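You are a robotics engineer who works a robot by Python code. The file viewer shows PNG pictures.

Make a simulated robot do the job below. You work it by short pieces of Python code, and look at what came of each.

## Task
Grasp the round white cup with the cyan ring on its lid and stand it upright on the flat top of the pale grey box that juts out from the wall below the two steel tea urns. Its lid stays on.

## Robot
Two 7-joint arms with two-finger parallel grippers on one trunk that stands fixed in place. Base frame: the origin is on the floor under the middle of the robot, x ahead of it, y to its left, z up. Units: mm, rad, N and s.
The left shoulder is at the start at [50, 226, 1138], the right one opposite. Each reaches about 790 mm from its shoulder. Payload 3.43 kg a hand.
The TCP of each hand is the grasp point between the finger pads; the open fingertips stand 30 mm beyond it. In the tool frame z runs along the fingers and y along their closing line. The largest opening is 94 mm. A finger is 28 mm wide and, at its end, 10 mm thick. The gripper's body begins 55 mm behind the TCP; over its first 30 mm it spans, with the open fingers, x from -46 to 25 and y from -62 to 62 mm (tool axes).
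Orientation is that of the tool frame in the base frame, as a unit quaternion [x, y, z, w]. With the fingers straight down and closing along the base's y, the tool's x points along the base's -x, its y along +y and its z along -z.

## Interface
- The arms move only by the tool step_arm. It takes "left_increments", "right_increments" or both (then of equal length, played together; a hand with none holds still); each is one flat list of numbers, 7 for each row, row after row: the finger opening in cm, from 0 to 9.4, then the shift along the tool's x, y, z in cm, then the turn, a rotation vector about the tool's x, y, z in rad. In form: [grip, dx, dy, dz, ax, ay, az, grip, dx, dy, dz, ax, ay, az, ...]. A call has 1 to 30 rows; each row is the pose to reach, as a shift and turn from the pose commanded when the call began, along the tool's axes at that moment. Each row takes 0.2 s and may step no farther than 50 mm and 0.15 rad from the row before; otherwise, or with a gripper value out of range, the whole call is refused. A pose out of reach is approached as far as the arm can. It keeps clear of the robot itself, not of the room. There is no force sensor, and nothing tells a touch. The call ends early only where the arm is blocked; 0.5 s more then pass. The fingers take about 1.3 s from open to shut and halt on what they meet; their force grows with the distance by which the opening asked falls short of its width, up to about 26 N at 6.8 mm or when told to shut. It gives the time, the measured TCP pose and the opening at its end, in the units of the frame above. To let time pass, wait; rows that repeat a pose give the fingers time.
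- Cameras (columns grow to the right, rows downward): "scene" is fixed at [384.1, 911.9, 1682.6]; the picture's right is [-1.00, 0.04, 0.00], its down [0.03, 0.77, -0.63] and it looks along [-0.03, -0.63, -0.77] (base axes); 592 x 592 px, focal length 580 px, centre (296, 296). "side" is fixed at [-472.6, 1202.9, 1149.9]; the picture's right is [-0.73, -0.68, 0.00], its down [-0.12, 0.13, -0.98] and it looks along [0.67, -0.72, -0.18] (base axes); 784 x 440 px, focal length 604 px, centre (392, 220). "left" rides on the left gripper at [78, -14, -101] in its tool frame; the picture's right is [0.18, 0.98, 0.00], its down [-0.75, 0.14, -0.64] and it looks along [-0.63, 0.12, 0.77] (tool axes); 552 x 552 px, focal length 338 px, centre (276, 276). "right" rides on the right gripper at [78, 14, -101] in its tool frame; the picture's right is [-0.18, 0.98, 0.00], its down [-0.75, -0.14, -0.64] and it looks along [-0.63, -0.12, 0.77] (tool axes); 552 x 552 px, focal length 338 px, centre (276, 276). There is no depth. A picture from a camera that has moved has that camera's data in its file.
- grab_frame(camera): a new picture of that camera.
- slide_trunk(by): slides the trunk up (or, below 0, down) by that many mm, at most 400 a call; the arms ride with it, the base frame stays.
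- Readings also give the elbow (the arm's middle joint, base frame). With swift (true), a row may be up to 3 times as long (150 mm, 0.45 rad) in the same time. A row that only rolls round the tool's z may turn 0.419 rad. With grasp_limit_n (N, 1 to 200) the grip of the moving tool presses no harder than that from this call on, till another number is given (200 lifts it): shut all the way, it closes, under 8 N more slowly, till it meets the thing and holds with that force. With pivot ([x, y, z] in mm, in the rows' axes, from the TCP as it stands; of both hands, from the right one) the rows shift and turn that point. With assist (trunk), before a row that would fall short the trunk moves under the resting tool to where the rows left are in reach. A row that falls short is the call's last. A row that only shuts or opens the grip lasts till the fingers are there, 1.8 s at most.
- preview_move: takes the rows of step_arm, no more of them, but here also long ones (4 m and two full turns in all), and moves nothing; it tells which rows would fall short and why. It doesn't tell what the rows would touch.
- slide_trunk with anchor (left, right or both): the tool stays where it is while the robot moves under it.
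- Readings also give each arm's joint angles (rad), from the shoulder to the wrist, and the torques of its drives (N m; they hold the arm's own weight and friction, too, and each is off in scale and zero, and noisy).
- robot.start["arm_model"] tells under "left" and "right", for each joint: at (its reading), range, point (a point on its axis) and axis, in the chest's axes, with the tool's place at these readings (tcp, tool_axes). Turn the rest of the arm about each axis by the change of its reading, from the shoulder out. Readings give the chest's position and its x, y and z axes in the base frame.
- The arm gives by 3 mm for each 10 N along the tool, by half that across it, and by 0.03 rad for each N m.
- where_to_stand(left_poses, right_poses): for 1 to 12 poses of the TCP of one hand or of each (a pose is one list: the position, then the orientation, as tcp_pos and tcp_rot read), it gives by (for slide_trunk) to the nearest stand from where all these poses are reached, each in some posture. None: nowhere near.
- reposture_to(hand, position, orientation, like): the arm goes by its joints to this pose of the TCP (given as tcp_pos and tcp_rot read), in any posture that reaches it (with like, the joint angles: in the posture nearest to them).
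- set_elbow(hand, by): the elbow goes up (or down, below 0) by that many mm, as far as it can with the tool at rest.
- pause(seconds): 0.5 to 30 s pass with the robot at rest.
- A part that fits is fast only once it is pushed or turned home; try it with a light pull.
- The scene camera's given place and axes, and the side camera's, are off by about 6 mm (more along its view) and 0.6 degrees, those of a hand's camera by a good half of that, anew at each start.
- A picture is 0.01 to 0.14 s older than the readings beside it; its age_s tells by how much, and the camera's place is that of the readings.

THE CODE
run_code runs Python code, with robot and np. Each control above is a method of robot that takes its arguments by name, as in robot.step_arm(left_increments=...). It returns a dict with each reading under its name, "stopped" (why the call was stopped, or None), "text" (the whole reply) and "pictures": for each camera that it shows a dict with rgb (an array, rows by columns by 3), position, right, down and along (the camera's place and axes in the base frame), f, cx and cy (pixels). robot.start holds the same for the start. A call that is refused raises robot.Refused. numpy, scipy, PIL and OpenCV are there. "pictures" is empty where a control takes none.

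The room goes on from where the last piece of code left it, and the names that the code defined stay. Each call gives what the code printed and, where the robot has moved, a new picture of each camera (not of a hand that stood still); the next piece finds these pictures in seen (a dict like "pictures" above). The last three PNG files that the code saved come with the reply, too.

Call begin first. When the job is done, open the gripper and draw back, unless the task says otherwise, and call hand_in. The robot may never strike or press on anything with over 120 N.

Request:
begin()

```text
The code runs in /workdir/runs/start0.
time_s: 0.0
left_tcp_pos: [283.9, 355.2, 1036.4]
left_tcp_rot: [0.0, 1.0, 0.0, 0.001]
left_finger_gap: 93.9
left_joint angles: [0.356, 1.895, -0.164, 2.297, 1.936, -1.52, 0.632]
left_joint torques: [3.74, 11.18, 6.02, -1.85, -0.05, -0.12, -0.05]
left_elbow: [37.4, 514.0, 1232.3]
right_tcp_pos: [282.5, 30.3, 1037.8]
right_tcp_rot: [-0.001, 1.0, -0.001, -0.001]
right_finger_gap: 94.1
right_joint angles: [2.501, 0.04, -2.035, 1.998, -0.716, 0.988, -1.689]
right_joint torques: [8.26, 4.7, 3.57, -3.47, 0.08, 0.03, 0.07]
right_elbow: [239.7, -222.8, 1375.5]
trunk travel left (down, up): [-166.0, 101.0]
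chest position: [-0.1, 0.1, 1138.5]
chest axes: [[1.0, 0.0, 0.0], [0.0, 1.0, 0.0], [0.0, 0.0, 1.0]]
at 0 s; pictures: scene, right, left, side
```

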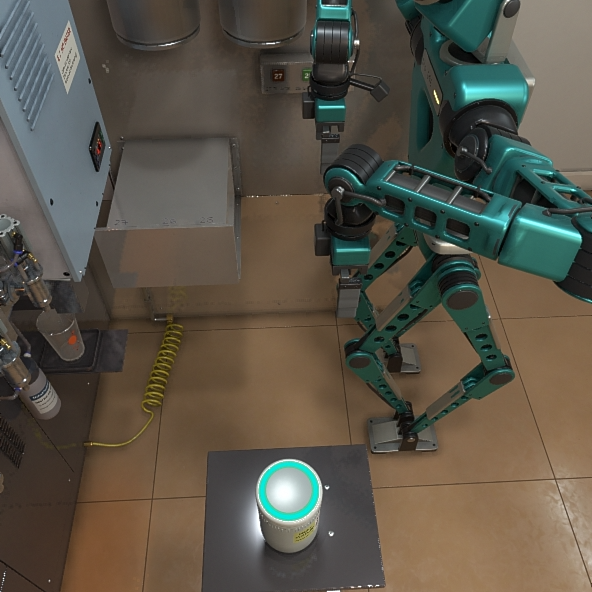

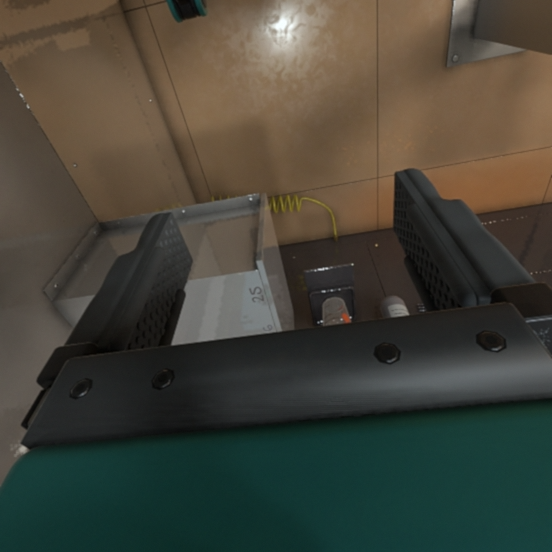

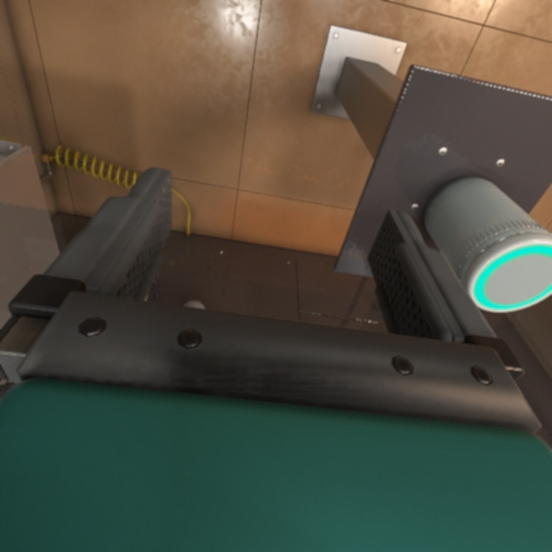

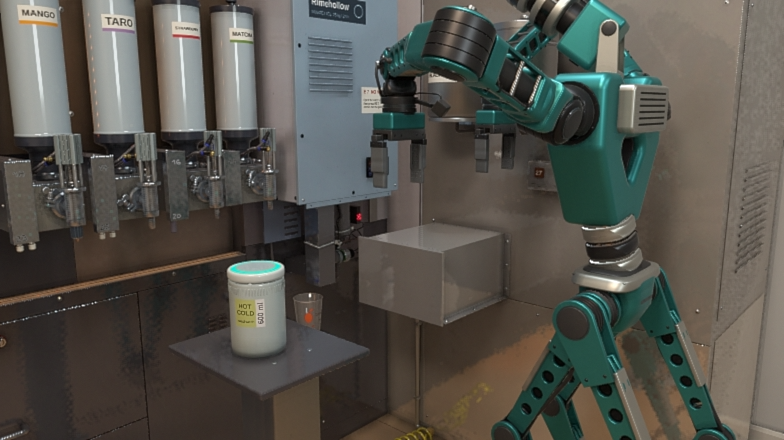

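```python
from PIL import Image
import cv2
S=robot.start
print(S.keys())
for k,p in S['pictures'].items():
    print(k,{a:(np.round(b,4).tolist() if a!='rgb' else b.shape) for a,b in p.items()})
print(S['arm_model'])
def up(p,name,s=2,box=None):
    im=Image.fromarray(p['rgb'])
    if box: im=im.crop(box)
    im=im.resize((int(im.width*s),int(im.height*s)),Image.BICUBIC); im.save(name)
up(S['pictures']['scene'],'a.png',2)
up(S['pictures']['side'],'b.png',2)
up(S['pictures']['left'],'c.png',2)
```

```text
dict_keys(['stopped', 'text', 'time_s', 'left_tcp_pos', 'left_tcp_rot', 'left_finger_gap', 'left_joint angles', 'left_joint torques', 'left_elbow', 'right_tcp_pos', 'right_tcp_rot', 'right_finger_gap', 'right_joint angles', 'right_joint torques', 'right_elbow', 'trunk travel left (down, up)', 'chest position', 'chest axes', 'pictures', 'arm_model'])
scene {'position': [384.1, 911.9, 1682.6], 'right': [-0.9991, 0.0431, 0.0], 'down': [0.0334, 0.7734, -0.633], 'along': [-0.0273, -0.6324, -0.7741], 'f': 580.0, 'cx': 296.0, 'cy': 296.0, 'age_s': 0.034, 'rgb': (592, 592, 3)}
right {'position': [203.7, 46.3, 1139.0], 'right': [0.1836, 0.983, -0.0003], 'down': [0.7535, -0.1406, 0.6423], 'along': [0.6314, -0.1182, -0.7665], 'f': 338.5, 'cx': 276.0, 'cy': 276.0, 'age_s': 0.026, 'rgb': (552, 552, 3)}
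left {'position': [205.5, 341.4, 1134.3], 'right': [-0.183, 0.9831, -0.0003], 'down': [0.7531, 0.1404, 0.6427], 'along': [0.6319, 0.1174, -0.7661], 'f': 338.5, 'cx': 276.0, 'cy': 276.0, 'age_s': 0.017, 'rgb': (552, 552, 3)}
side {'position': [-472.6, 1202.9, 1149.9], 'right': [-0.7337, -0.6795, 0.0], 'down': [-0.121, 0.1307, -0.984], 'along': [0.6686, -0.722, -0.1781], 'f': 604.4, 'cx': 392.0, 'cy': 220.0, 'age_s': 0.033, 'rgb': (440, 784, 3)}
{'left': {'at': [0.35622, 1.8963, -0.16424, 2.29703, 1.93505, -1.52018, 0.63146], 'range': [[-1.15192, 2.96706], [-0.40143, 2.56563], [-2.56563, 2.56563], [0.03491, 2.51327], [-2.86234, 2.86234], [-2.00713, 2.00713], [-3.00197, 3.00197]], 'point': [[50.0, 161.2, 0.0], [50.0, 225.6, 0.0], [39.8, 312.0, 27.3], [35.7, 514.5, 95.0], [122.8, 473.9, 97.4], [283.9, 355.9, 87.4], [283.9, 355.9, 32.4]], 'axis': [[0.0, -1.0, 0.0], [0.9372, 0.0, 0.3488], [0.1115, -0.9475, -0.2997], [0.1728, 0.3155, -0.9331], [-0.8058, 0.59, 0.0503], [-0.5908, -0.8068, -0.0003], [-0.0004, -0.0001, 1.0]], 'slides': [False, False, False, False, False, False, False], 'tcp': [284.0, 355.9, -102.6], 'tool_axes': [[-1.0, 0.0006, -0.0004], [0.0006, 1.0, 0.0001], [0.0004, 0.0001, -1.0]]}, 'right': {'at': [2.50175, 0.03944, -2.03575, 1.99875, -0.71628, 0.98768, -1.68913], 'range': [[-1.15192, 2.96706], [-0.40143, 2.56563], [-2.56563, 2.56563], [0.03491, 2.51327], [-2.86234, 2.86234], [-2.00713, 2.00713], [-3.00197, 3.00197]], 'point': [[50.0, -161.2, 0.0], [50.0, -225.6, 0.0], [104.4, -229.2, 73.1], [238.9, -219.7, 238.7], [262.2, -135.0, 199.5], [281.9, 30.7, 89.4], [281.9, 30.7, 34.4]], 'axis': [[0.0, -1.0, 0.0], [0.8022, 0.0, -0.5971], [0.5966, -0.0394, 0.8015], [-0.7064, 0.4481, 0.5479], [0.0988, 0.8289, -0.5506], [-0.993, 0.1181, -0.0003], [0.0003, 0.0001, -1.0]],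 'slides': [False, False, False, False, False, False, False], 'tcp': [282.0, 30.7, -100.6], 'tool_axes': [[-1.0, 0.0001, -0.0003], [0.0001, 1.0, 0.0001], [0.0003, 0.0001, -1.0]]}}
at 0 s; pictures: a.png, b.png, c.png
```

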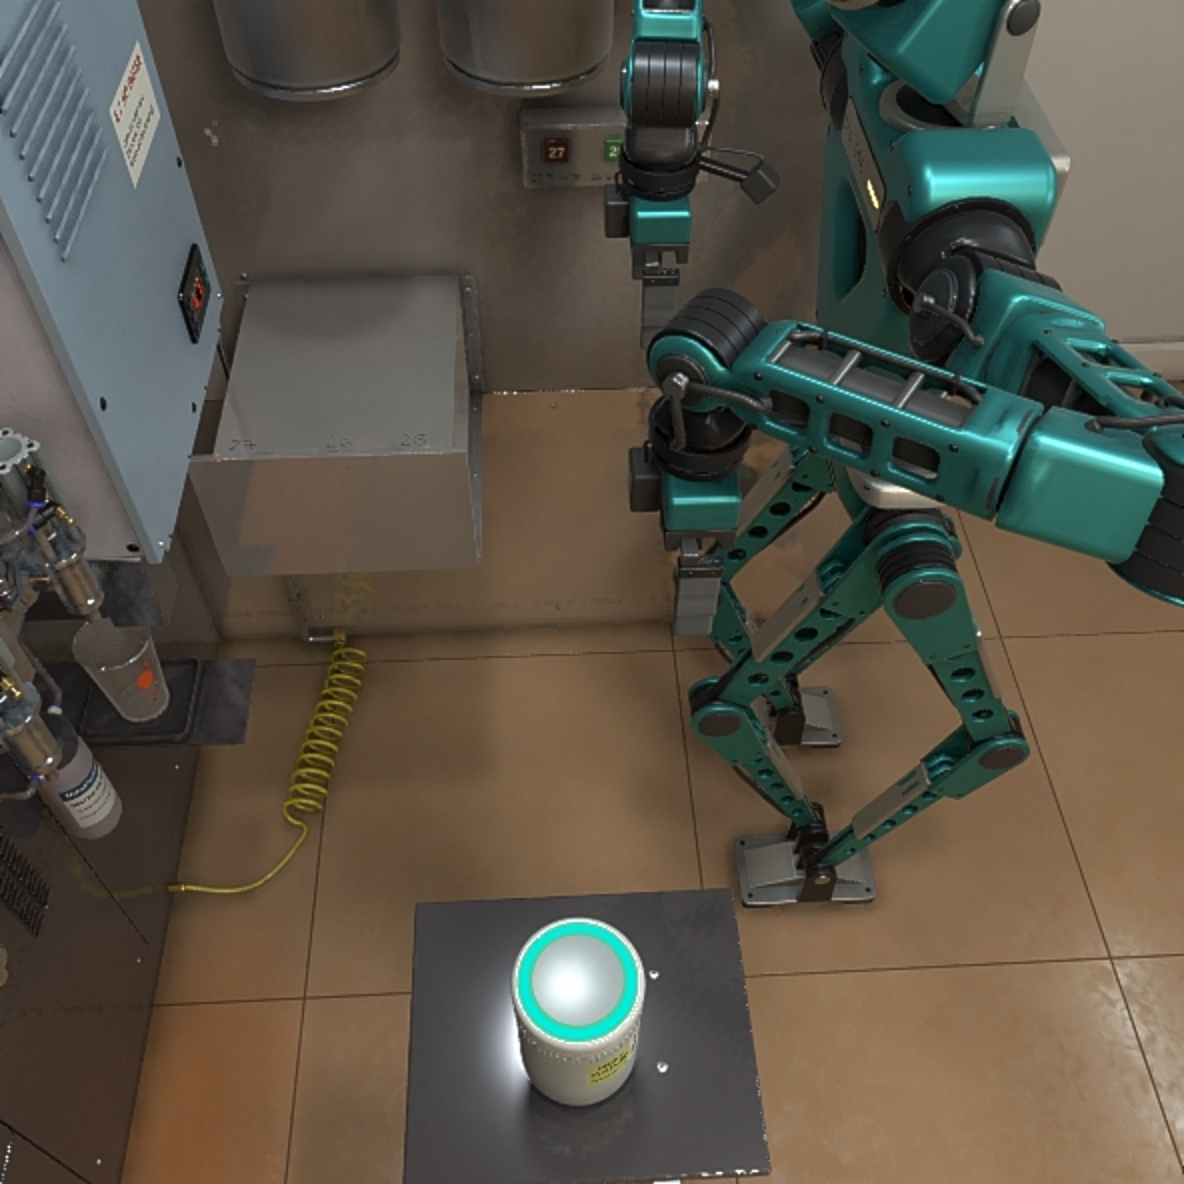

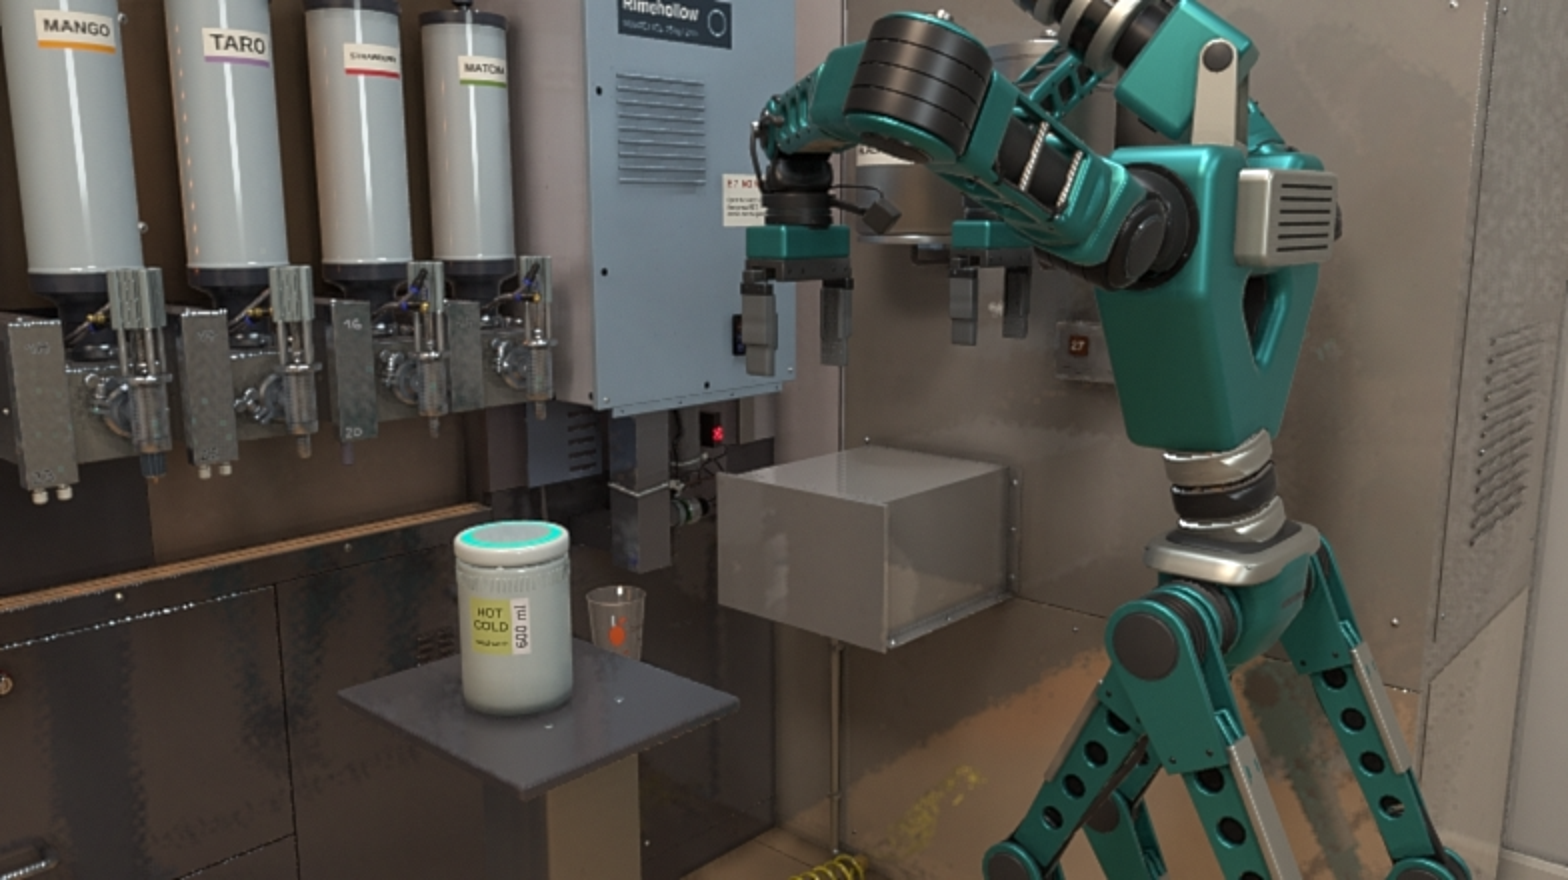

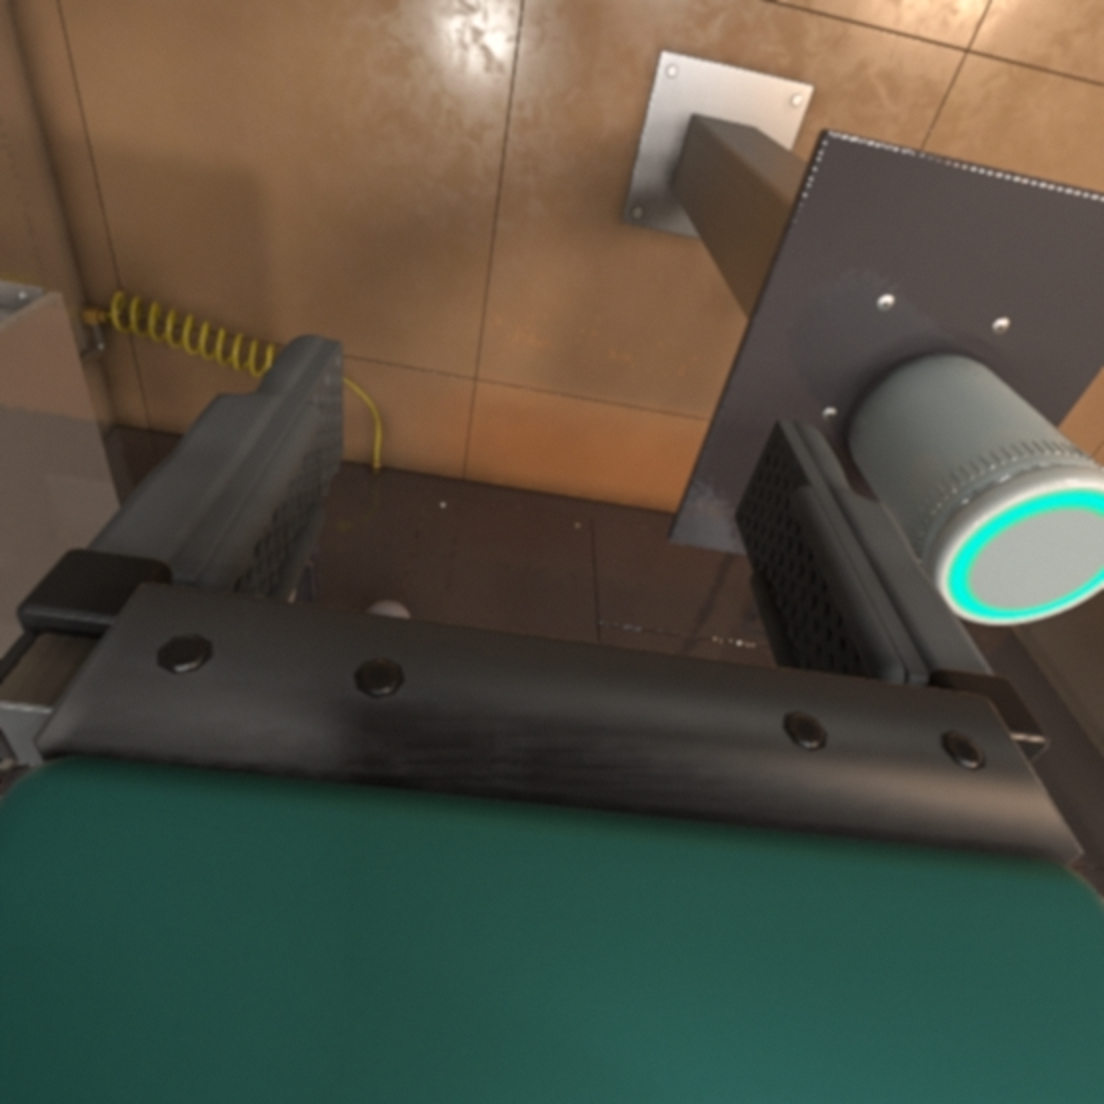

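```python
from scipy.spatial.transform import Rotation as Rot
def ray(p,uv):
    d=np.array(p['along'])+np.array(p['right'])*(uv[0]-p['cx'])/p['f']+np.array(p['down'])*(uv[1]-p['cy'])/p['f']
    return np.array(p['position'],float),d/np.linalg.norm(d)
def tri(*obs):
    A=np.zeros((3,3));b=np.zeros(3);R=[]
    for p,uv in obs:
        o,d=ray(p,uv);M=np.eye(3)-np.outer(d,d);A+=M;b+=M@o;R.append((o,M))
    x=np.linalg.solve(A,b)
    return np.round(x,1),[round(float(np.linalg.norm(M@(x-o))),1) for o,M in R]
def proj(p,X):
    v=np.array(X,float)-np.array(p['position'])
    z=v@np.array(p['along'])
    return np.stack([p['cx']+p['f']*(v@np.array(p['right']))/z,p['cy']+p['f']*(v@np.array(p['down']))/z],-1)
def onz(p,uv,z):
    o,d=ray(p,uv);return np.round(o+d*(z-o[2])/d[2],1)
P0=S['pictures'];sc,sd,lf,rt=P0['scene'],P0['side'],P0['left'],P0['right']
print('lid',tri((sc,(289.3,490.3)),(sd,(256,267.5))))
print('lid3',tri((sc,(289.3,490.3)),(sd,(256,267.5)),(lf,(521,277))))
print('table -x,-y',tri((sc,(365.5,444.5)),(sd,(369.5,350)),(lf,(412,65))))
print('table +x,-y',tri((sc,(208,452)),(lf,(335,271))))
print('table -x,+y',tri((sc,(385,586)),(sd,(262,394))))
print('screw',tri((sc,(327,487)),(sd,(309.5,350)),(lf,(442.5,150.5))))
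print('screw2',tri((sc,(331,533.5)),(sd,(274.5,363)),(lf,(500.5,162))))
print('box front -x',tri((sc,(233.5,225.5)),(sd,(443,252))))
print('box front +x',tri((sc,(95,228.5)),(sd,(359,237))))
print('box back -x',tri((sc,(229,138.5)),(sd,(503,233))))
print('box back +x',tri((sc,(124,140)),(sd,(433,223))))
print('box front low -x',tri((sc,(238,283)),(sd,(443,326))))
up(sc,'a.png',4,(60,0,330,310))
up(sd,'b.png',4,(330,100,560,340))
up(sd,'c.png',6,(200,240,340,380))
```

```text
lid (array([383.2, 615.6, 885.7]), [6.1, 6.1])
lid3 (array([378.6, 616.6, 883.7]), [7.3, 7.6, 7.2])
table -x,-y (array([241.2, 484.4, 735.7]), [6.8, 5.0, 5.8])
table +x,-y (array([512.6, 485.3, 738. ]), [6.1, 6.1])
table -x,+y (array([244. , 708.9, 732.2]), [5.8, 5.8])
screw (array([315. , 557.7, 736.5]), [7.1, 6.2, 5.6])
screw2 (array([314.7, 632.7, 736.5]), [7.4, 6.6, 5.2])
box front -x (array([483.2, -28.8, 783.9]), [1.4, 1.4])
box front +x (array([790.6, -25.7, 783.8]), [7.1, 7.1])
box back -x (array([ 502.8, -349. ,  784.8]), [1.7, 1.7])
box back +x (array([ 772.8, -350.3,  783.7]), [5.6, 5.6])
box front low -x (array([489.4, -41.3, 573.9]), [1.0, 1.0])
at 0 s; pictures: a.png, b.png, c.png
```

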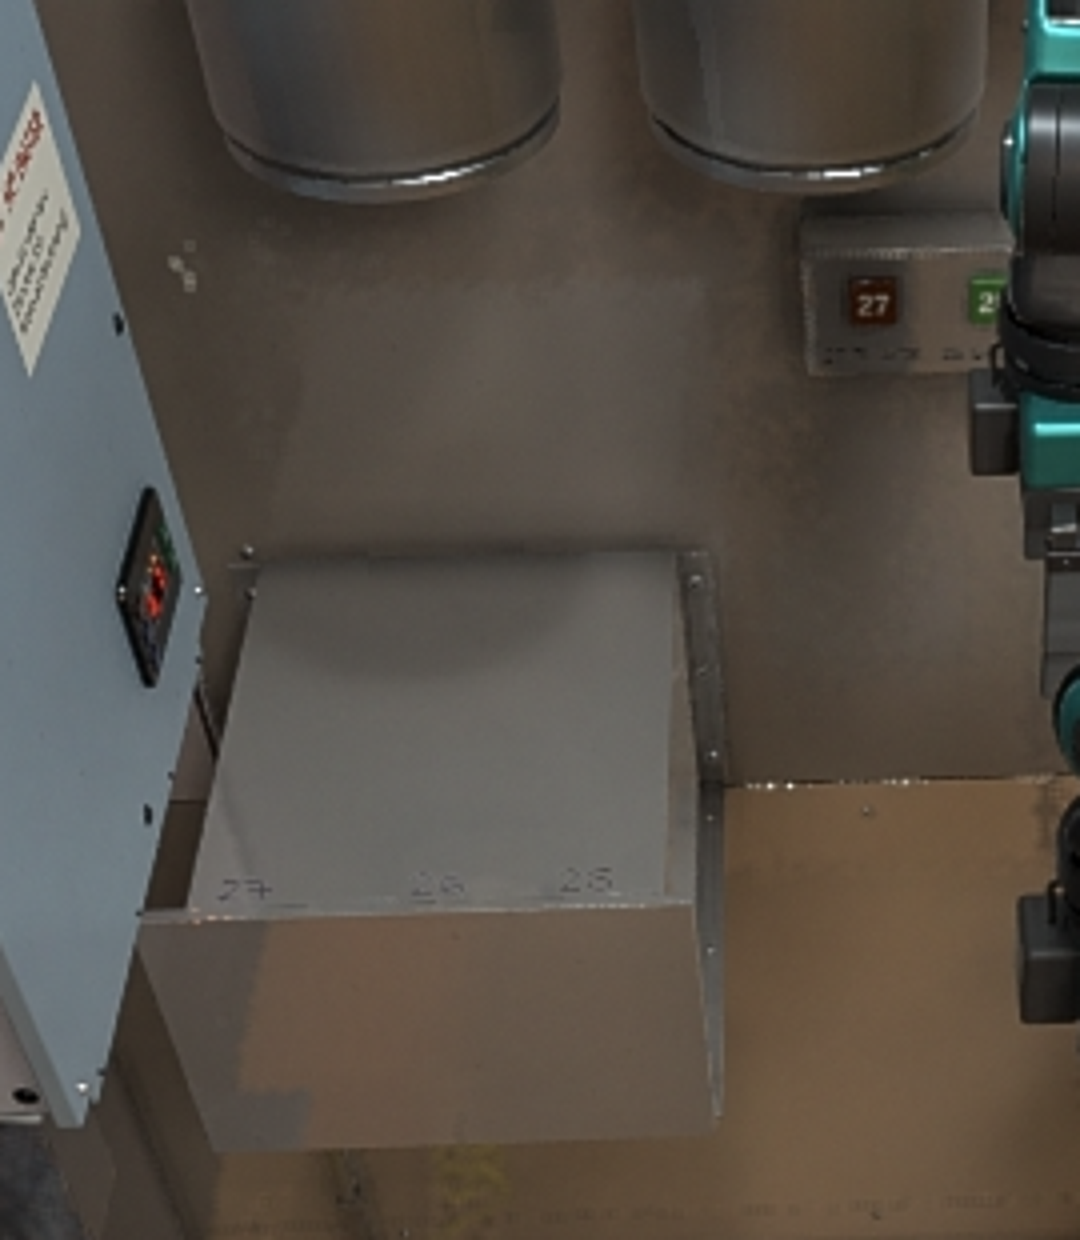

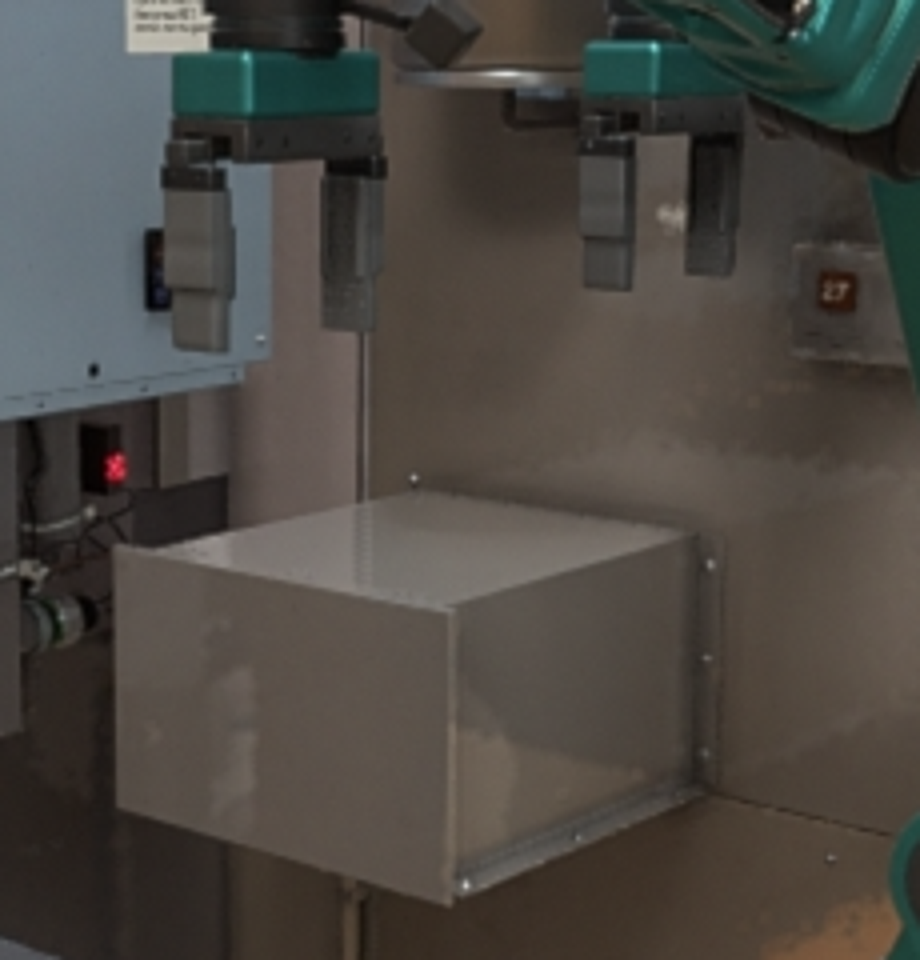

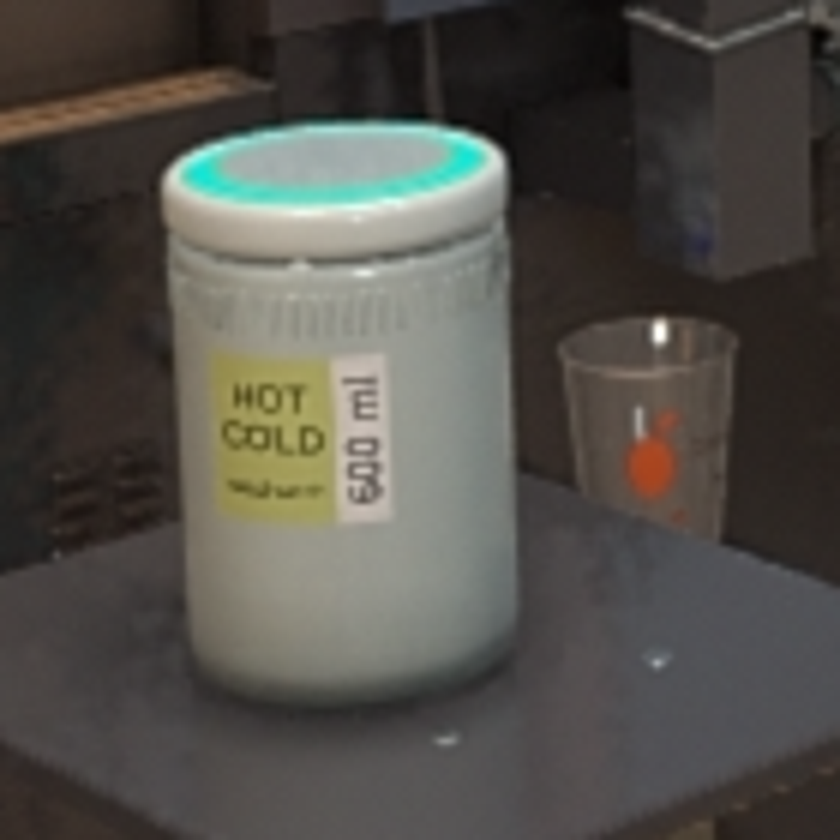

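```python
cmd={h:[np.array(S[h+'_tcp_pos'],float),Rot.from_quat(S[h+'_tcp_rot'])] for h in('left','right')}
grip={'left':9.4,'right':9.4}
last=S
def rows_to(h,way,step=30,astep=0.1,g=None):
    p0,R0=cmd[h];p,R=p0,R0;rows=[]
    g=grip[h] if g is None else g
    for (q,Q) in way:
        q=np.array(q,float);Q=R if Q is None else Q
        rv=(R.inv()*Q).as_rotvec()
        n=max(1,int(np.ceil(max(np.linalg.norm(q-p)/step,np.linalg.norm(rv)/astep))))
        for i in range(1,n+1):
            t=i/n;pi=p+(q-p)*t;Ri=R*Rot.from_rotvec(rv*t)
            rows.append([g,*(R0.inv().apply(pi-p0)/10),*(R0.inv()*Ri).as_rotvec()])
        p,R=q,Q
    return rows,p,R
def show(r,h='left'):
    print('t',r['time_s'],'stopped',r['stopped'],h,r[h+'_tcp_pos'],r[h+'_tcp_rot'],'gap',r[h+'_finger_gap'],'\n  q',r[h+'_joint angles'],'elbow',r[h+'_elbow'],'tau',r[h+'_joint torques'],'chest',r['chest position'])
def go(h,way,step=30,astep=0.1,g=None,**kw):
    global last
    rows,p,R=rows_to(h,way,step,astep,g)
    assert len(rows)<=30,len(rows)
    r=robot.step_arm(**{h+'_increments':[float(x) for row in rows for x in row]},**kw)
    if g is not None: grip[h]=g
    err=np.linalg.norm(np.array(r[h+'_tcp_pos'])-p);aerr=(Rot.from_quat(r[h+'_tcp_rot']).inv()*R).magnitude()
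    if r['stopped'] or err>8 or aerr>0.06:
        print('!!',r['text']);cmd[h]=[np.array(r[h+'_tcp_pos'],float),Rot.from_quat(r[h+'_tcp_rot'])]
    else: cmd[h]=[p,R]
    last=r;show(r,h);return r
def prev(h,way,step=30,astep=0.1):
    rows,p,R=rows_to(h,way,step,astep)
    r=robot.preview_move(**{h+'_increments':[float(x) for row in rows for x in row]});print(r['text']);return r
views=[]
def snap(cams=('left','scene','side')):
    v={}
    for c in cams:
        r=robot.grab_frame(camera=c);v[c]=r['pictures'][c]
    v['r']=last;views.append(v);return v
views.append({'left':lf,'scene':sc,'side':sd,'right':rt,'r':S})
prev('left',[((284,600,1036),None)])
r=go('left',[((284,600,1036),None)])
print(r['text'])
v=snap()
```

```text
every row is in reach
t 2.3 stopped None left [284.6, 600.4, 1035.9] [0.0, 1.0, -0.001, 0.001] gap 93.9 
  q [0.606, 1.958, -0.688, 1.569, 1.888, -1.527, -0.244] elbow [2.0, 511.2, 1230.7] tau [2.51, 13.96, 7.53, -1.52, -0.16, -0.05, -0.01] chest [-0.2, -0.0, 1138.5]
time_s: 2.3
left_tcp_pos: [284.6, 600.4, 1035.9]
left_tcp_rot: [0.0, 1.0, -0.001, 0.001]
left_finger_gap: 93.9
left_joint angles: [0.606, 1.958, -0.688, 1.569, 1.888, -1.527, -0.244]
left_joint torques: [2.51, 13.96, 7.53, -1.52, -0.16, -0.05, -0.01]
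left_elbow: [2.0, 511.2, 1230.7]
right_tcp_pos: [282.4, 30.1, 1037.9]
right_tcp_rot: [-0.001, 1.0, -0.001, -0.001]
right_finger_gap: 94.1
right_joint angles: [2.501, 0.04, -2.035, 1.998, -0.716, 0.988, -1.689]
right_joint torques: [7.68, 4.32, 3.86, -4.1, 0.1, 0.11, 0.1]
right_elbow: [239.7, -222.8, 1375.5]
left joints allow a turn about the tool's z of: [2.793, -3.665]
trunk travel left (down, up): [-166.0, 101.0]
chest position: [-0.2, -0.0, 1138.5]
chest axes: [[1.0, 0.0, 0.0001], [0.0, 1.0, 0.0002], [-0.0001, -0.0002, 1.0]]
at 2 s; pictures: scene, left, side
```

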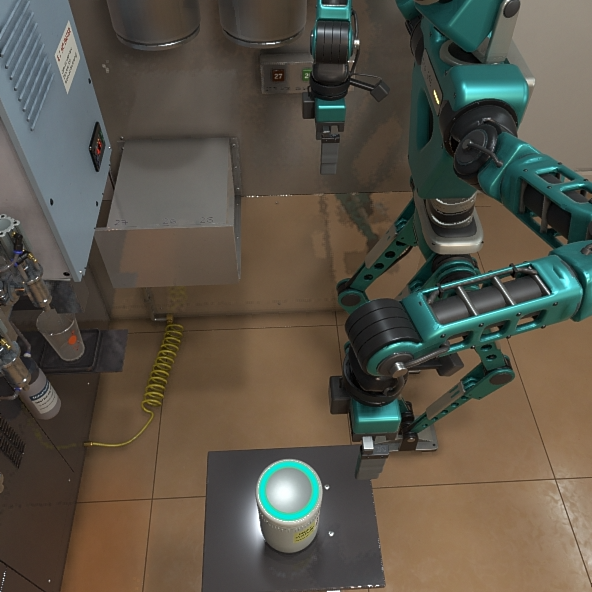

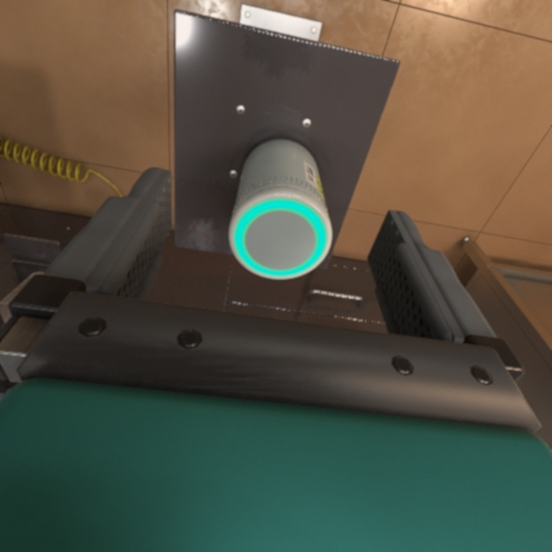

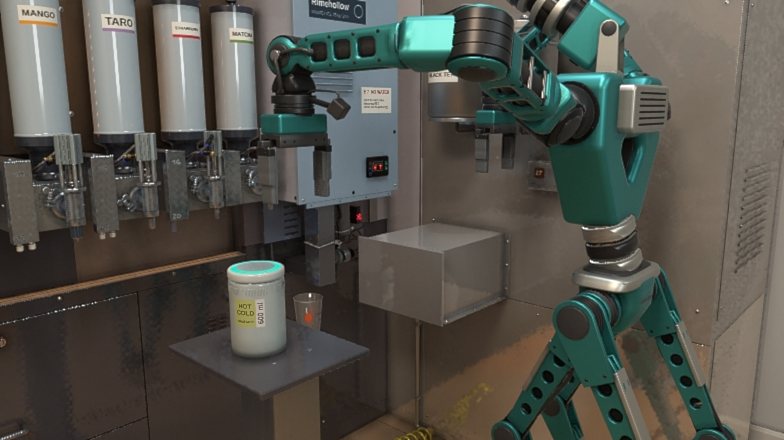

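```python
Rd=Rot.from_quat([0,1,0,0])
def yaw(a): return Rot.from_euler('z',a,degrees=True)
poses=[((370,610,1000),Rd),((300,610,960),Rd),((370,520,990),yaw(55)*Rd),((320,690,1000),yaw(-35)*Rd),((300,560,1000),yaw(30)*Rd)]
for p,R in poses:
    go('left',[(p,R)],astep=0.12);snap()
ims=[v['left']['rgb'] for v in views[1:]]
Image.fromarray(np.vstack([np.hstack(ims[:3]),np.hstack(ims[3:6])])).save('a.png')
```

```text
t 3.6 stopped None left [370.0, 612.0, 998.9] [0.0, 1.0, -0.001, 0.0] gap 93.9 
  q [0.628, 1.354, -0.208, 1.274, 1.262, -1.923, -0.26] elbow [107.6, 521.9, 1093.4] tau [6.16, 15.7, 6.24, 1.55, 0.08, -0.02, -0.01] chest [-0.3, -0.0, 1138.5]
t 4.7 stopped None left [299.1, 611.1, 960.1] [0.0, 1.0, 0.0, 0.001] gap 93.9 
  q [0.447, 1.887, -0.744, 1.529, 1.876, -1.316, -0.262] elbow [28.4, 519.7, 1218.8] tau [3.88, 16.45, 7.32, -1.81, -0.07, -0.23, -0.07] chest [0.1, 0.1, 1138.1]
t 6.6 stopped None left [370.0, 521.1, 987.8] [-0.462, 0.887, 0.002, -0.001] gap 93.9 
  q [0.396, 1.431, -0.148, 1.639, 1.454, -1.833, 1.051] elbow [86.4, 525.6, 1107.4] tau [5.86, 15.92, 7.14, 0.38, -0.07, -0.1, -0.08] chest [-0.7, -0.0, 1138.6]
t 10.0 stopped None left [319.8, 689.9, 999.2] [0.302, 0.953, -0.003, -0.003] gap 93.9 
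  q [0.546, 1.445, -0.15, 1.025, 1.262, -1.855, -1.161] elbow [87.6, 527.6, 1114.8] tau [5.0, 18.29, 6.26, 1.63, 0.05, -0.02, -0.01] chest [-0.8, -0.0, 1138.6]
t 12.4 stopped None left [300.3, 560.3, 998.8] [-0.258, 0.966, 0.002, 0.0] gap 93.9 
  q [0.469, 1.979, -0.66, 1.717, 1.909, -1.375, 0.414] elbow [15.0, 508.2, 1240.7] tau [3.64, 14.49, 6.77, -1.86, 0.05, 0.01, -0.07] chest [-0.0, 0.1, 1134.5]
at 12 s; pictures: scene, left, side, a.png
```

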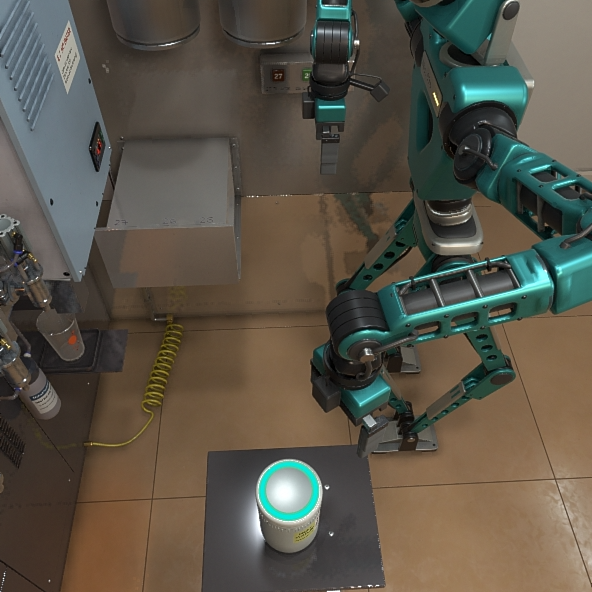

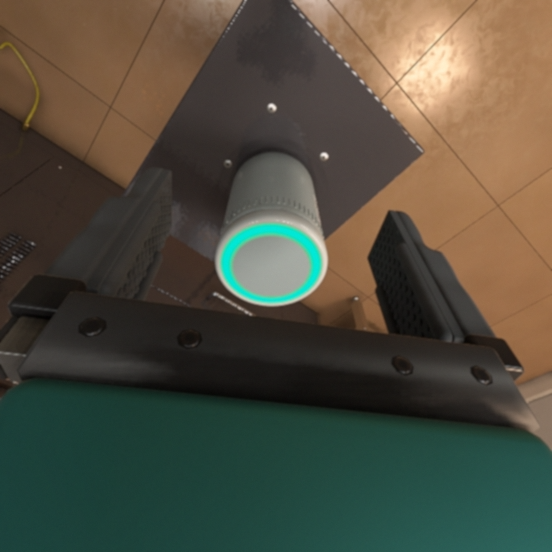

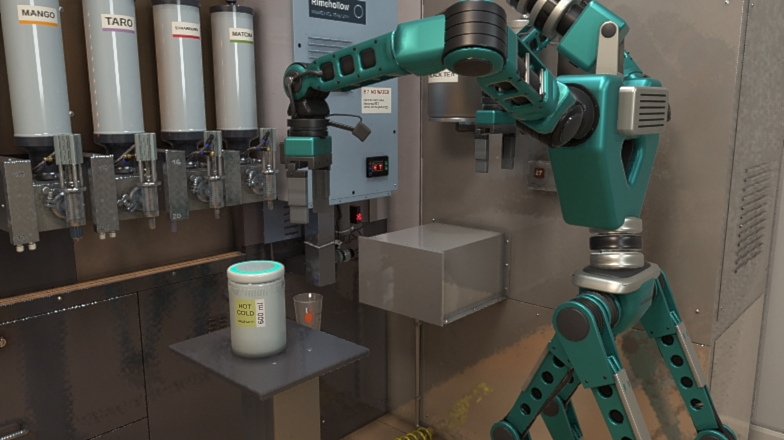

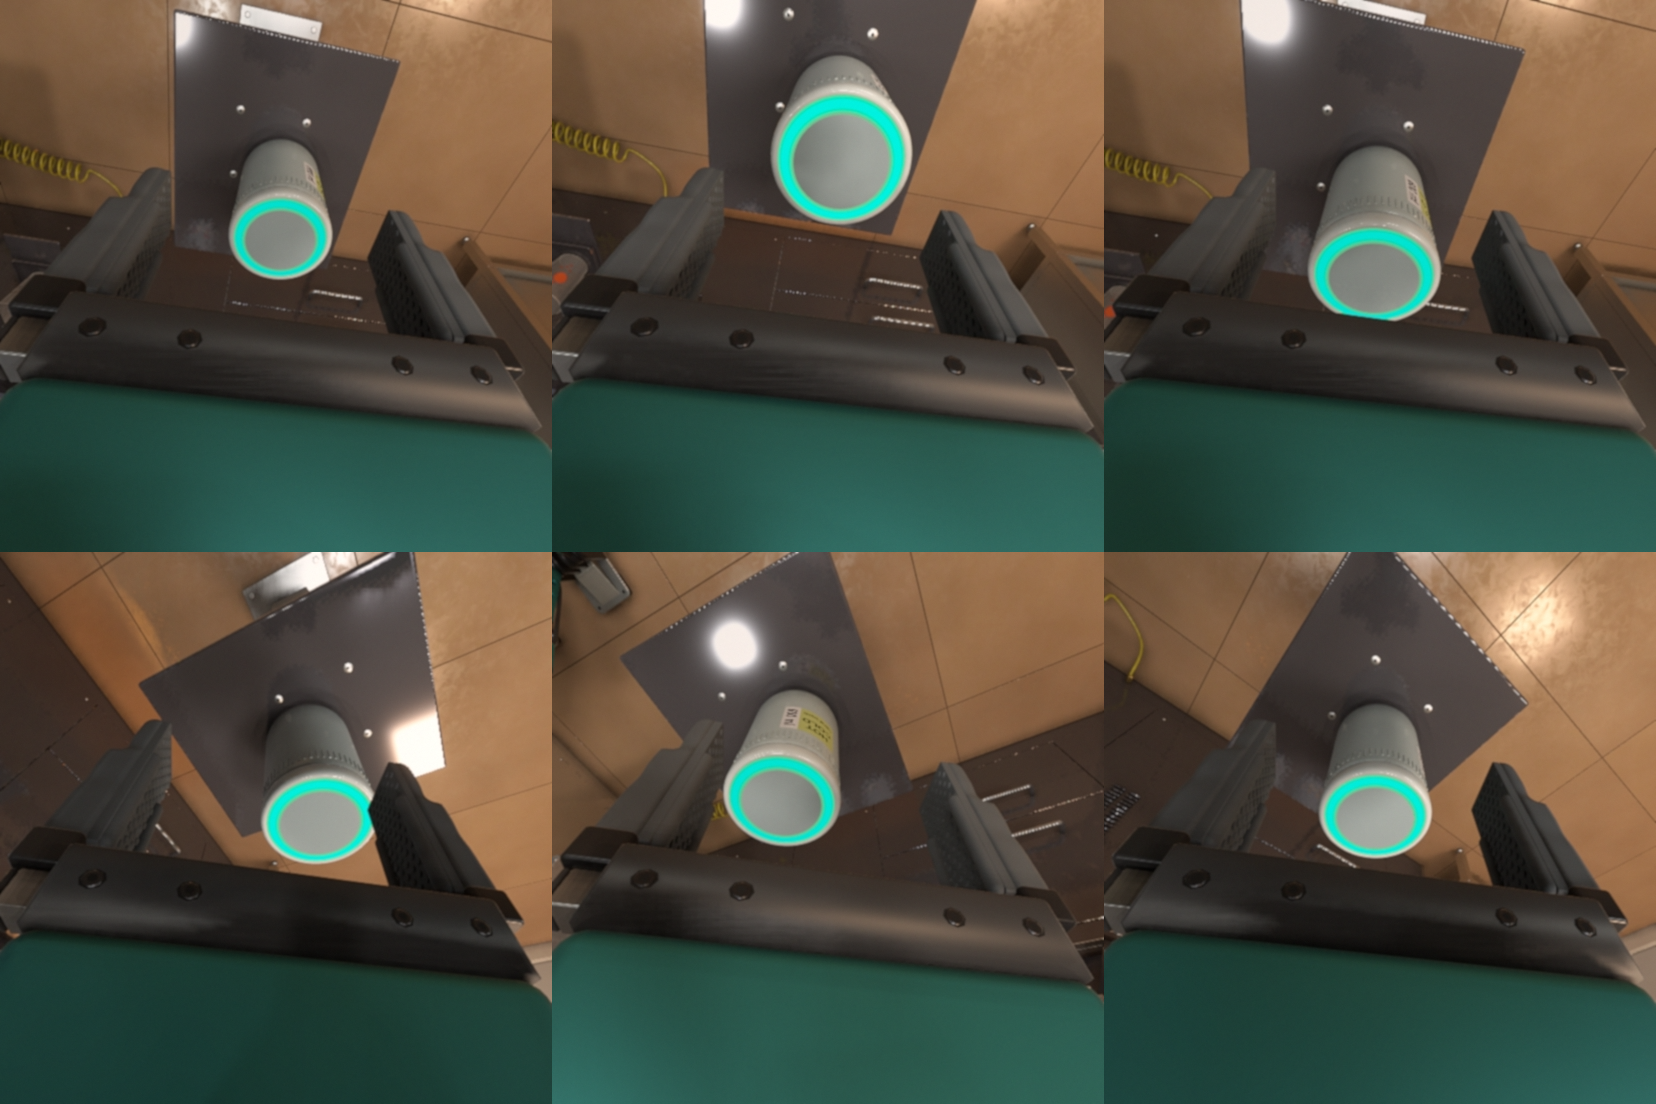

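```python
from scipy.optimize import least_squares
from scipy import ndimage as ndi
def ring_edges(p,c):
    im=p['rgb'].astype(float);cy=im[...,1]-im[...,0]
    inn=[];out=[]
    for a in np.linspace(0,2*np.pi,72,endpoint=False):
        t=np.arange(0,90,0.2);u=c[0]+t*np.cos(a);v=c[1]+t*np.sin(a)
        ok=(u>1)&(u<im.shape[1]-2)&(v>1)&(v<im.shape[0]-2);t,u,v=t[ok],u[ok],v[ok]
        s=ndi.map_coordinates(cy,[v,u],order=1)
        if len(s)<5 or s.max()<130: continue
        k=s.argmax();th=(s[k]+10)/2
        i=k
        while i>0 and s[i]>th:i-=1
        j=k
        while j<len(s)-1 and s[j]>th:j+=1
        if j>=len(s)-8: continue
        g=ndi.map_coordinates(im[...,0],[v,u],order=1)
        if g[min(j+8,len(s)-1)]<110: continue
        inn.append((u[i]+0.5,v[i]+0.5));out.append((u[j]+0.5,v[j]+0.5))
    return np.array(inn),np.array(out)
def blob(p,uv,r=6):
    im=p['rgb'].astype(float).mean(2);u,v=int(round(uv[0])),int(round(uv[1]))
    if u<r or v<r or u>im.shape[1]-r-1 or v>im.shape[0]-r-1: return None
    w=im[v-r:v+r+1,u-r:u+r+1];w=np.clip(w-np.median(w)-15,0,40)
    if w.sum()<30: return None
    yy,xx=np.mgrid[v-r:v+r+1,u-r:u+r+1]
    return np.array([(w*xx).sum()/w.sum()+.5,(w*yy).sum()/w.sum()+.5])
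def corr(p,d):
    B=np.array([p['right'],p['down'],p['along']],float).T
    q=dict(p);q['position']=np.array(p['position'])+B@d[:3];B2=B@Rot.from_rotvec(d[3:]).as_matrix()
    q['right'],q['down'],q['along']=B2.T;return q
man={0:[(442.5,150.5),(500.5,162),(415,206)],1:[(240.5,109),(306.5,122.5),(233,174)],2:[(236.5,14),(321,34),(228,106)],3:[(223.5,109.5),(305,126),(217,186.5)],4:[(348.5,115),(368,181),(279,147)],5:[(231,113),None,(170,143.5)],6:[(272,108),(324.5,156),(228,164)]}
# view 5: which screws?
for i in range(7):
    print(i,[np.round(proj(views[i]['left'],X),0).tolist() for X in[(315,557.7,736.5),(314.7,632.7,736.5),(390,557,736.5),(390,632,736.5)]],man[i])
```

```text
0 [[439.0, 155.0], [497.0, 166.0], [411.0, 210.0], [463.0, 220.0]] [(442.5, 150.5), (500.5, 162), (415, 206)]
1 [[233.0, 112.0], [300.0, 125.0], [226.0, 177.0], [286.0, 187.0]] [(240.5, 109), (306.5, 122.5), (233, 174)]
2 [[227.0, 18.0], [312.0, 37.0], [219.0, 111.0], [293.0, 126.0]] [(236.5, 14), (321, 34), (228, 106)]
3 [[214.0, 116.0], [296.0, 132.0], [208.0, 192.0], [279.0, 204.0]] [(223.5, 109.5), (305, 126), (217, 186.5)]
4 [[343.0, 116.0], [364.0, 182.0], [273.0, 148.0], [300.0, 207.0]] [(348.5, 115), (368, 181), (279, 147)]
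5 [[163.0, 153.0], [224.0, 122.0], [201.0, 210.0], [256.0, 186.0]] [(231, 113), None, (170, 143.5)]
6 [[262.0, 110.0], [316.0, 159.0], [218.0, 166.0], [271.0, 206.0]] [(272, 108), (324.5, 156), (228, 164)]
at 12 s; pictures: none, as the robot has not moved
```

```python
man[5]=[(170,143.5),(231,113),None]
obs=[]  # (cam kind, picture, point idx, uv)
for i in range(7):
    for k,uv in enumerate(man[i]):
        if uv is None: continue
        b=blob(views[i]['left'],uv); obs.append(('left',views[i]['left'],k,np.array(uv) if b is None else b))
for k,uv in enumerate([(327,487),(331,533.5)]): obs.append(('scene',sc,k,blob(sc,uv,4)))
for k,uv in enumerate([(309.5,350),(274.5,363)]): obs.append(('side',sd,k,blob(sd,uv,3)))
# table corners 3:(-x,-y) 4:(+x,-y) 5:(-x,+y); box corners 6..9
for c,p,k,uv in [('scene',sc,3,(365.5,444.5)),('side',sd,3,(369.5,350)),('left',lf,3,(412,65)),('scene',sc,4,(208,452)),('left',lf,4,(335,271)),('scene',sc,5,(385,586)),('side',sd,5,(262,394)),
  ('left',views[1]['left'],3,(174.5,10)),('left',views[1]['left'],5,(400,61)),('left',views[4]['left'],4,(138.5,132)),('left',views[5]['left'],3,(69,106)),('left',views[6]['left'],5,(424,152)),
  ('scene',sc,6,(233.3,225.7)),('side',sd,6,(443.2,252.2)),('scene',sc,7,(94.7,228.5)),('side',sd,7,(358.7,236.5)),('scene',sc,8,(239,282.5)),('side',sd,8,(443,326.5)),('scene',sc,9,(122,138)),('side',sd,9,(433.6,220))]:
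    obs.append((c,p,k,np.array(uv)))
rings=[]
for c,p in [('left',v['left']) for v in views[:7]]+[('scene',sc),('side',sd)]:
    cy=p['rgb'][...,1].astype(int)-p['rgb'][...,0]
    m=(cy>140)&(p['rgb'][...,1]>200); c0=proj(p,(380,616,884))
    yy,xx=np.nonzero(m);k=np.hypot(xx-c0[0],yy-c0[1])<90
    cen=((xx[k].min()+xx[k].max())/2,(yy[k].min()+yy[k].max())/2)
    i,o=ring_edges(p,cen);rings.append((c,p,i,o));print(c,cen,len(i))
X0=[(315,557.7,736.5),(314.7,632.7,736.5),(390,557,736.5),(241,484,736),(512,485,736),(244,709,736),(483,-29,784),(790,-26,784),(489,-41,574),(775,-349,800)]
ci={'left':0,'scene':1,'side':2}
def unpack(x): return x[:18].reshape(3,6),x[18:21],x[21:23],x[23:].reshape(-1,3)
def circ_res(q,uv,C,r):
    a=np.linspace(0,2*np.pi,360,endpoint=False)
    D=np.array(q['along'])+np.outer((uv[:,0]-q['cx'])/q['f'],q['right'])+np.outer((uv[:,1]-q['cy'])/q['f'],q['down'])
    t=(C[2]-q['position'][2])/D[:,2];W=q['position']+D*t[:,None]
    d=W[:,:2]-C[:2];n=np.linalg.norm(d,axis=1)
    Wc=np.c_[C[:2]+d/n[:,None]*r,np.full(len(n),C[2])]
    return np.sign(n-r)*np.linalg.norm(proj(q,Wc)-uv,axis=1)
def res(x):
    d,C,rr,X=unpack(x);out=[]
    for c,p,k,uv in obs: out+=list((proj(corr(p,d[ci[c]]),X[k])-uv)/(0.7 if k<3 else 1.0))
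    for c,p,i,o in rings:
        q=corr(p,d[ci[c]])
        if c=='side': w=0.1
        else: w=0.3
        out+=list(circ_res(q,i,C,rr[0])*w)+list(circ_res(q,o,C,rr[1])*w)
    out+=list(d[0,:3]/3)+list(d[0,3:]/0.006)
    for j in(1,2): out+=list(d[j,:3]/np.array([5,5,9]))+list(d[j,3:]/0.01)
    return np.array(out)
x0=np.r_[np.zeros(18),380,616,884,31,40,np.array(X0).ravel()]
sol=least_squares(res,x0,loss='soft_l1',x_scale='jac');dcal,C,rr,X=unpack(sol.x)
np.set_printoptions(suppress=True,precision=3,linewidth=150)
print(dcal,C,rr,'\n',X,np.sqrt(np.mean(sol.fun**2)))
print('sd',np.sqrt(np.diag(np.linalg.inv(sol.jac.T@sol.jac)))[:26])
print(np.round(sol.fun[:2*len(obs)].reshape(-1,2),1).tolist())
```

```text
left (np.float64(513.0), np.float64(277.0)) 59
left (np.float64(279.5), np.float64(237.0)) 72
left (np.float64(289.0), np.float64(157.0)) 72
left (np.float64(270.0), np.float64(274.0)) 60
left (np.float64(319.0), np.float64(267.5)) 67
left (np.float64(229.0), np.float64(247.5)) 72
left (np.float64(271.0), np.float64(262.5)) 72
scene (np.float64(288.5), np.float64(490.5)) 72
side (np.float64(255.5), np.float64(267.5)) 9
[[-1.623  2.671  0.38   0.008 -0.002 -0.004]
 [-3.953  1.287 -9.837 -0.01   0.009 -0.001]
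 [-0.231  1.68   1.057 -0.01   0.007  0.008]] [378.264 619.352 876.638] [33.435 41.98 ] 
 [[ 310.794  562.108  724.363]
 [ 310.691  638.066  725.123]
 [ 386.711  561.538  724.394]
 [ 236.784  488.501  722.28 ]
 [ 514.787  488.595  723.183]
 [ 236.134  717.867  726.047]
 [ 477.339  -34.312  762.64 ]
 [ 789.44   -34.565  762.683]
 [ 479.325  -40.808  553.954]
 [ 773.276 -367.577  764.802]] 0.2883238541174396
sd [0.67  2.214 2.483 0.003 0.002 0.001 4.302 3.714 5.337 0.004 0.005 0.005 4.326 4.946 6.686 0.005 0.004 0.008 0.32  0.289 3.244 0.154 0.164 0.534
 0.438 3.451]
[[-0.3, -0.8], [-0.1, -0.5], [-0.0, -0.2], [0.7, -1.9], [0.8, -2.3], [0.5, -1.8], [0.4, 0.5], [0.4, 0.5], [-0.2, 0.2], [0.3, 0.4], [-0.2, 0.3], [-0.1, -0.0], [0.5, -0.0], [0.8, 0.1], [0.3, 0.3], [-0.4, 0.8], [-0.4, 1.1], [-1.7, 0.3], [-1.5, 0.3], [-1.3, 0.5], [0.7, -0.0], [0.4, 0.4], [0.1, -0.0], [0.4, 0.2], [0.1, 0.6], [-0.2, 0.1], [-0.1, 0.6], [0.2, -0.4], [-0.8, -0.7], [-0.1, -0.3], [-0.4, -0.1], [0.1, -1.4], [0.4, -0.7], [0.0, 0.9], [-0.1, 0.6], [-0.7, 0.2], [0.3, -0.4], [-0.5, 0.3], [-0.3, 0.6], [1.0, -0.5], [0.1, -0.1], [-0.1, 0.1], [0.0, -0.1], [-0.1, 0.1]]
at 12 s; pictures: none, as the robot has not moved
```

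```python
def cal(p,c): return corr(p,dcal[ci[c]])
def overlay(p,curves,box,s,name=None):
    im=Image.fromarray(p['rgb']).crop(box);im=np.array(im.resize((im.width*s,im.height*s),Image.BICUBIC))
    for pts,col in curves:
        uv=(proj(p,pts)-np.array(box[:2]))*s
        for u in uv: cv2.circle(im,(int(round(u[0])),int(round(u[1]))),1,col,-1)
    if name: Image.fromarray(im).save(name)
    return im
def circ(c,r,z,n=90):
    a=np.linspace(0,2*np.pi,n,endpoint=False);return np.c_[c[0]+r*np.cos(a),c[1]+r*np.sin(a),np.full(n,z)]
cur=[(circ(C,46,870),(255,0,0)),(circ(C,46,845),(0,0,255)),(circ(C,46,790),(255,0,255)),(circ(C,46,735),(255,255,0))]
overlay(cal(sd,'side'),cur,(210,250,310,370),8,'a.png')
overlay(cal(views[3]['left'],'left'),cur,(190,130,350,330),6,'b.png')
overlay(cal(views[2]['left'],'left'),cur,(200,40,380,240),6,'c.png')
# side silhouettes
q=cal(sd,'side');im=sd['rgb'].astype(float).mean(2)
def tang(q,uv):
    o,d=ray(q,uv);n=np.array([-d[1],d[0]]);n/=np.linalg.norm(n);t=((C[:2]-o[:2])@d[:2])/(d[:2]@d[:2])
    return (o[:2]-C[:2])@n,o[2]+t*d[2]
for v in range(266,354,3):
    row=im[v];g=np.diff(row)
    def sub(lo,hi,sg):
        k=lo+np.argmax(sg*g[lo:hi]);w=np.clip(sg*g[k-2:k+3],0,None);return (w*np.arange(k-2,k+3)).sum()/w.sum()+1
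    a,b=sub(222,238,1),sub(280,290,-1)
    A,B=tang(q,(a,v+.5)),tang(q,(b,v+.5))
    print(v,round(a,2),round(b,2),'z',round(A[1]),'l/r',round(A[0],1),round(B[0],1),'D',round(abs(A[0]-B[0]),1))
```

```text
266 229.87 284.12 z 880 l/r 42.8 -47.9 D 90.6
269 227.43 284.2 z 875 l/r 47.1 -47.8 D 94.8
272 227.3 284.43 z 870 l/r 47.6 -48.0 D 95.5
275 227.29 283.8 z 864 l/r 47.9 -46.7 D 94.5
278 228.35 284.31 z 859 l/r 46.4 -47.3 D 93.8
281 228.28 284.94 z 854 l/r 46.8 -48.2 D 95.0
284 227.8 285.24 z 849 l/r 47.9 -48.5 D 96.4
287 228.16 284.92 z 843 l/r 47.6 -47.8 D 95.4
290 228.42 284.76 z 838 l/r 47.5 -47.3 D 94.7
293 229.0 284.79 z 832 l/r 46.8 -47.1 D 93.9
296 228.98 284.89 z 827 l/r 47.1 -47.1 D 94.2
299 229.2 285.18 z 822 l/r 47.1 -47.4 D 94.4
302 229.5 285.27 z 816 l/r 46.9 -47.3 D 94.2
305 229.81 285.34 z 811 l/r 46.7 -47.2 D 93.8
308 229.83 285.43 z 806 l/r 46.9 -47.1 D 94.0
311 238.0 285.48 z 799 l/r 33.6 -47.0 D 80.7
314 230.0 285.6 z 795 l/r 47.2 -47.0 D 94.2
317 230.15 285.73 z 789 l/r 47.3 -47.0 D 94.3
320 230.38 285.53 z 784 l/r 47.2 -46.5 D 93.6
323 230.46 285.68 z 779 l/r 47.3 -46.5 D 93.8
326 230.73 285.79 z 773 l/r 47.2 -46.5 D 93.7
329 231.08 285.92 z 768 l/r 46.9 -46.5 D 93.4
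332 231.05 286.04 z 762 l/r 47.3 -46.5 D 93.7
335 231.14 286.1 z 757 l/r 47.4 -46.4 D 93.8
338 231.12 286.15 z 751 l/r 47.7 -46.2 D 94.0
341 231.47 286.11 z 746 l/r 47.4 -46.0 D 93.4
344 231.74 285.34 z 740 l/r 47.3 -44.4 D 91.7
347 232.41 280.85 z 735 l/r 46.5 -36.4 D 82.8
350 233.52 281.65 z 729 l/r 44.9 -37.5 D 82.4
code7:24: RuntimeWarning: invalid value encountered in scalar divide
  k=lo+np.argmax(sg*g[lo:hi]);w=np.clip(sg*g[k-2:k+3],0,None);return (w*np.arange(k-2,k+3)).sum()/w.sum()+1
353 236.71 nan z 723 l/r 39.8 nan D nan
at 12 s; pictures: a.png, b.png, c.png
```

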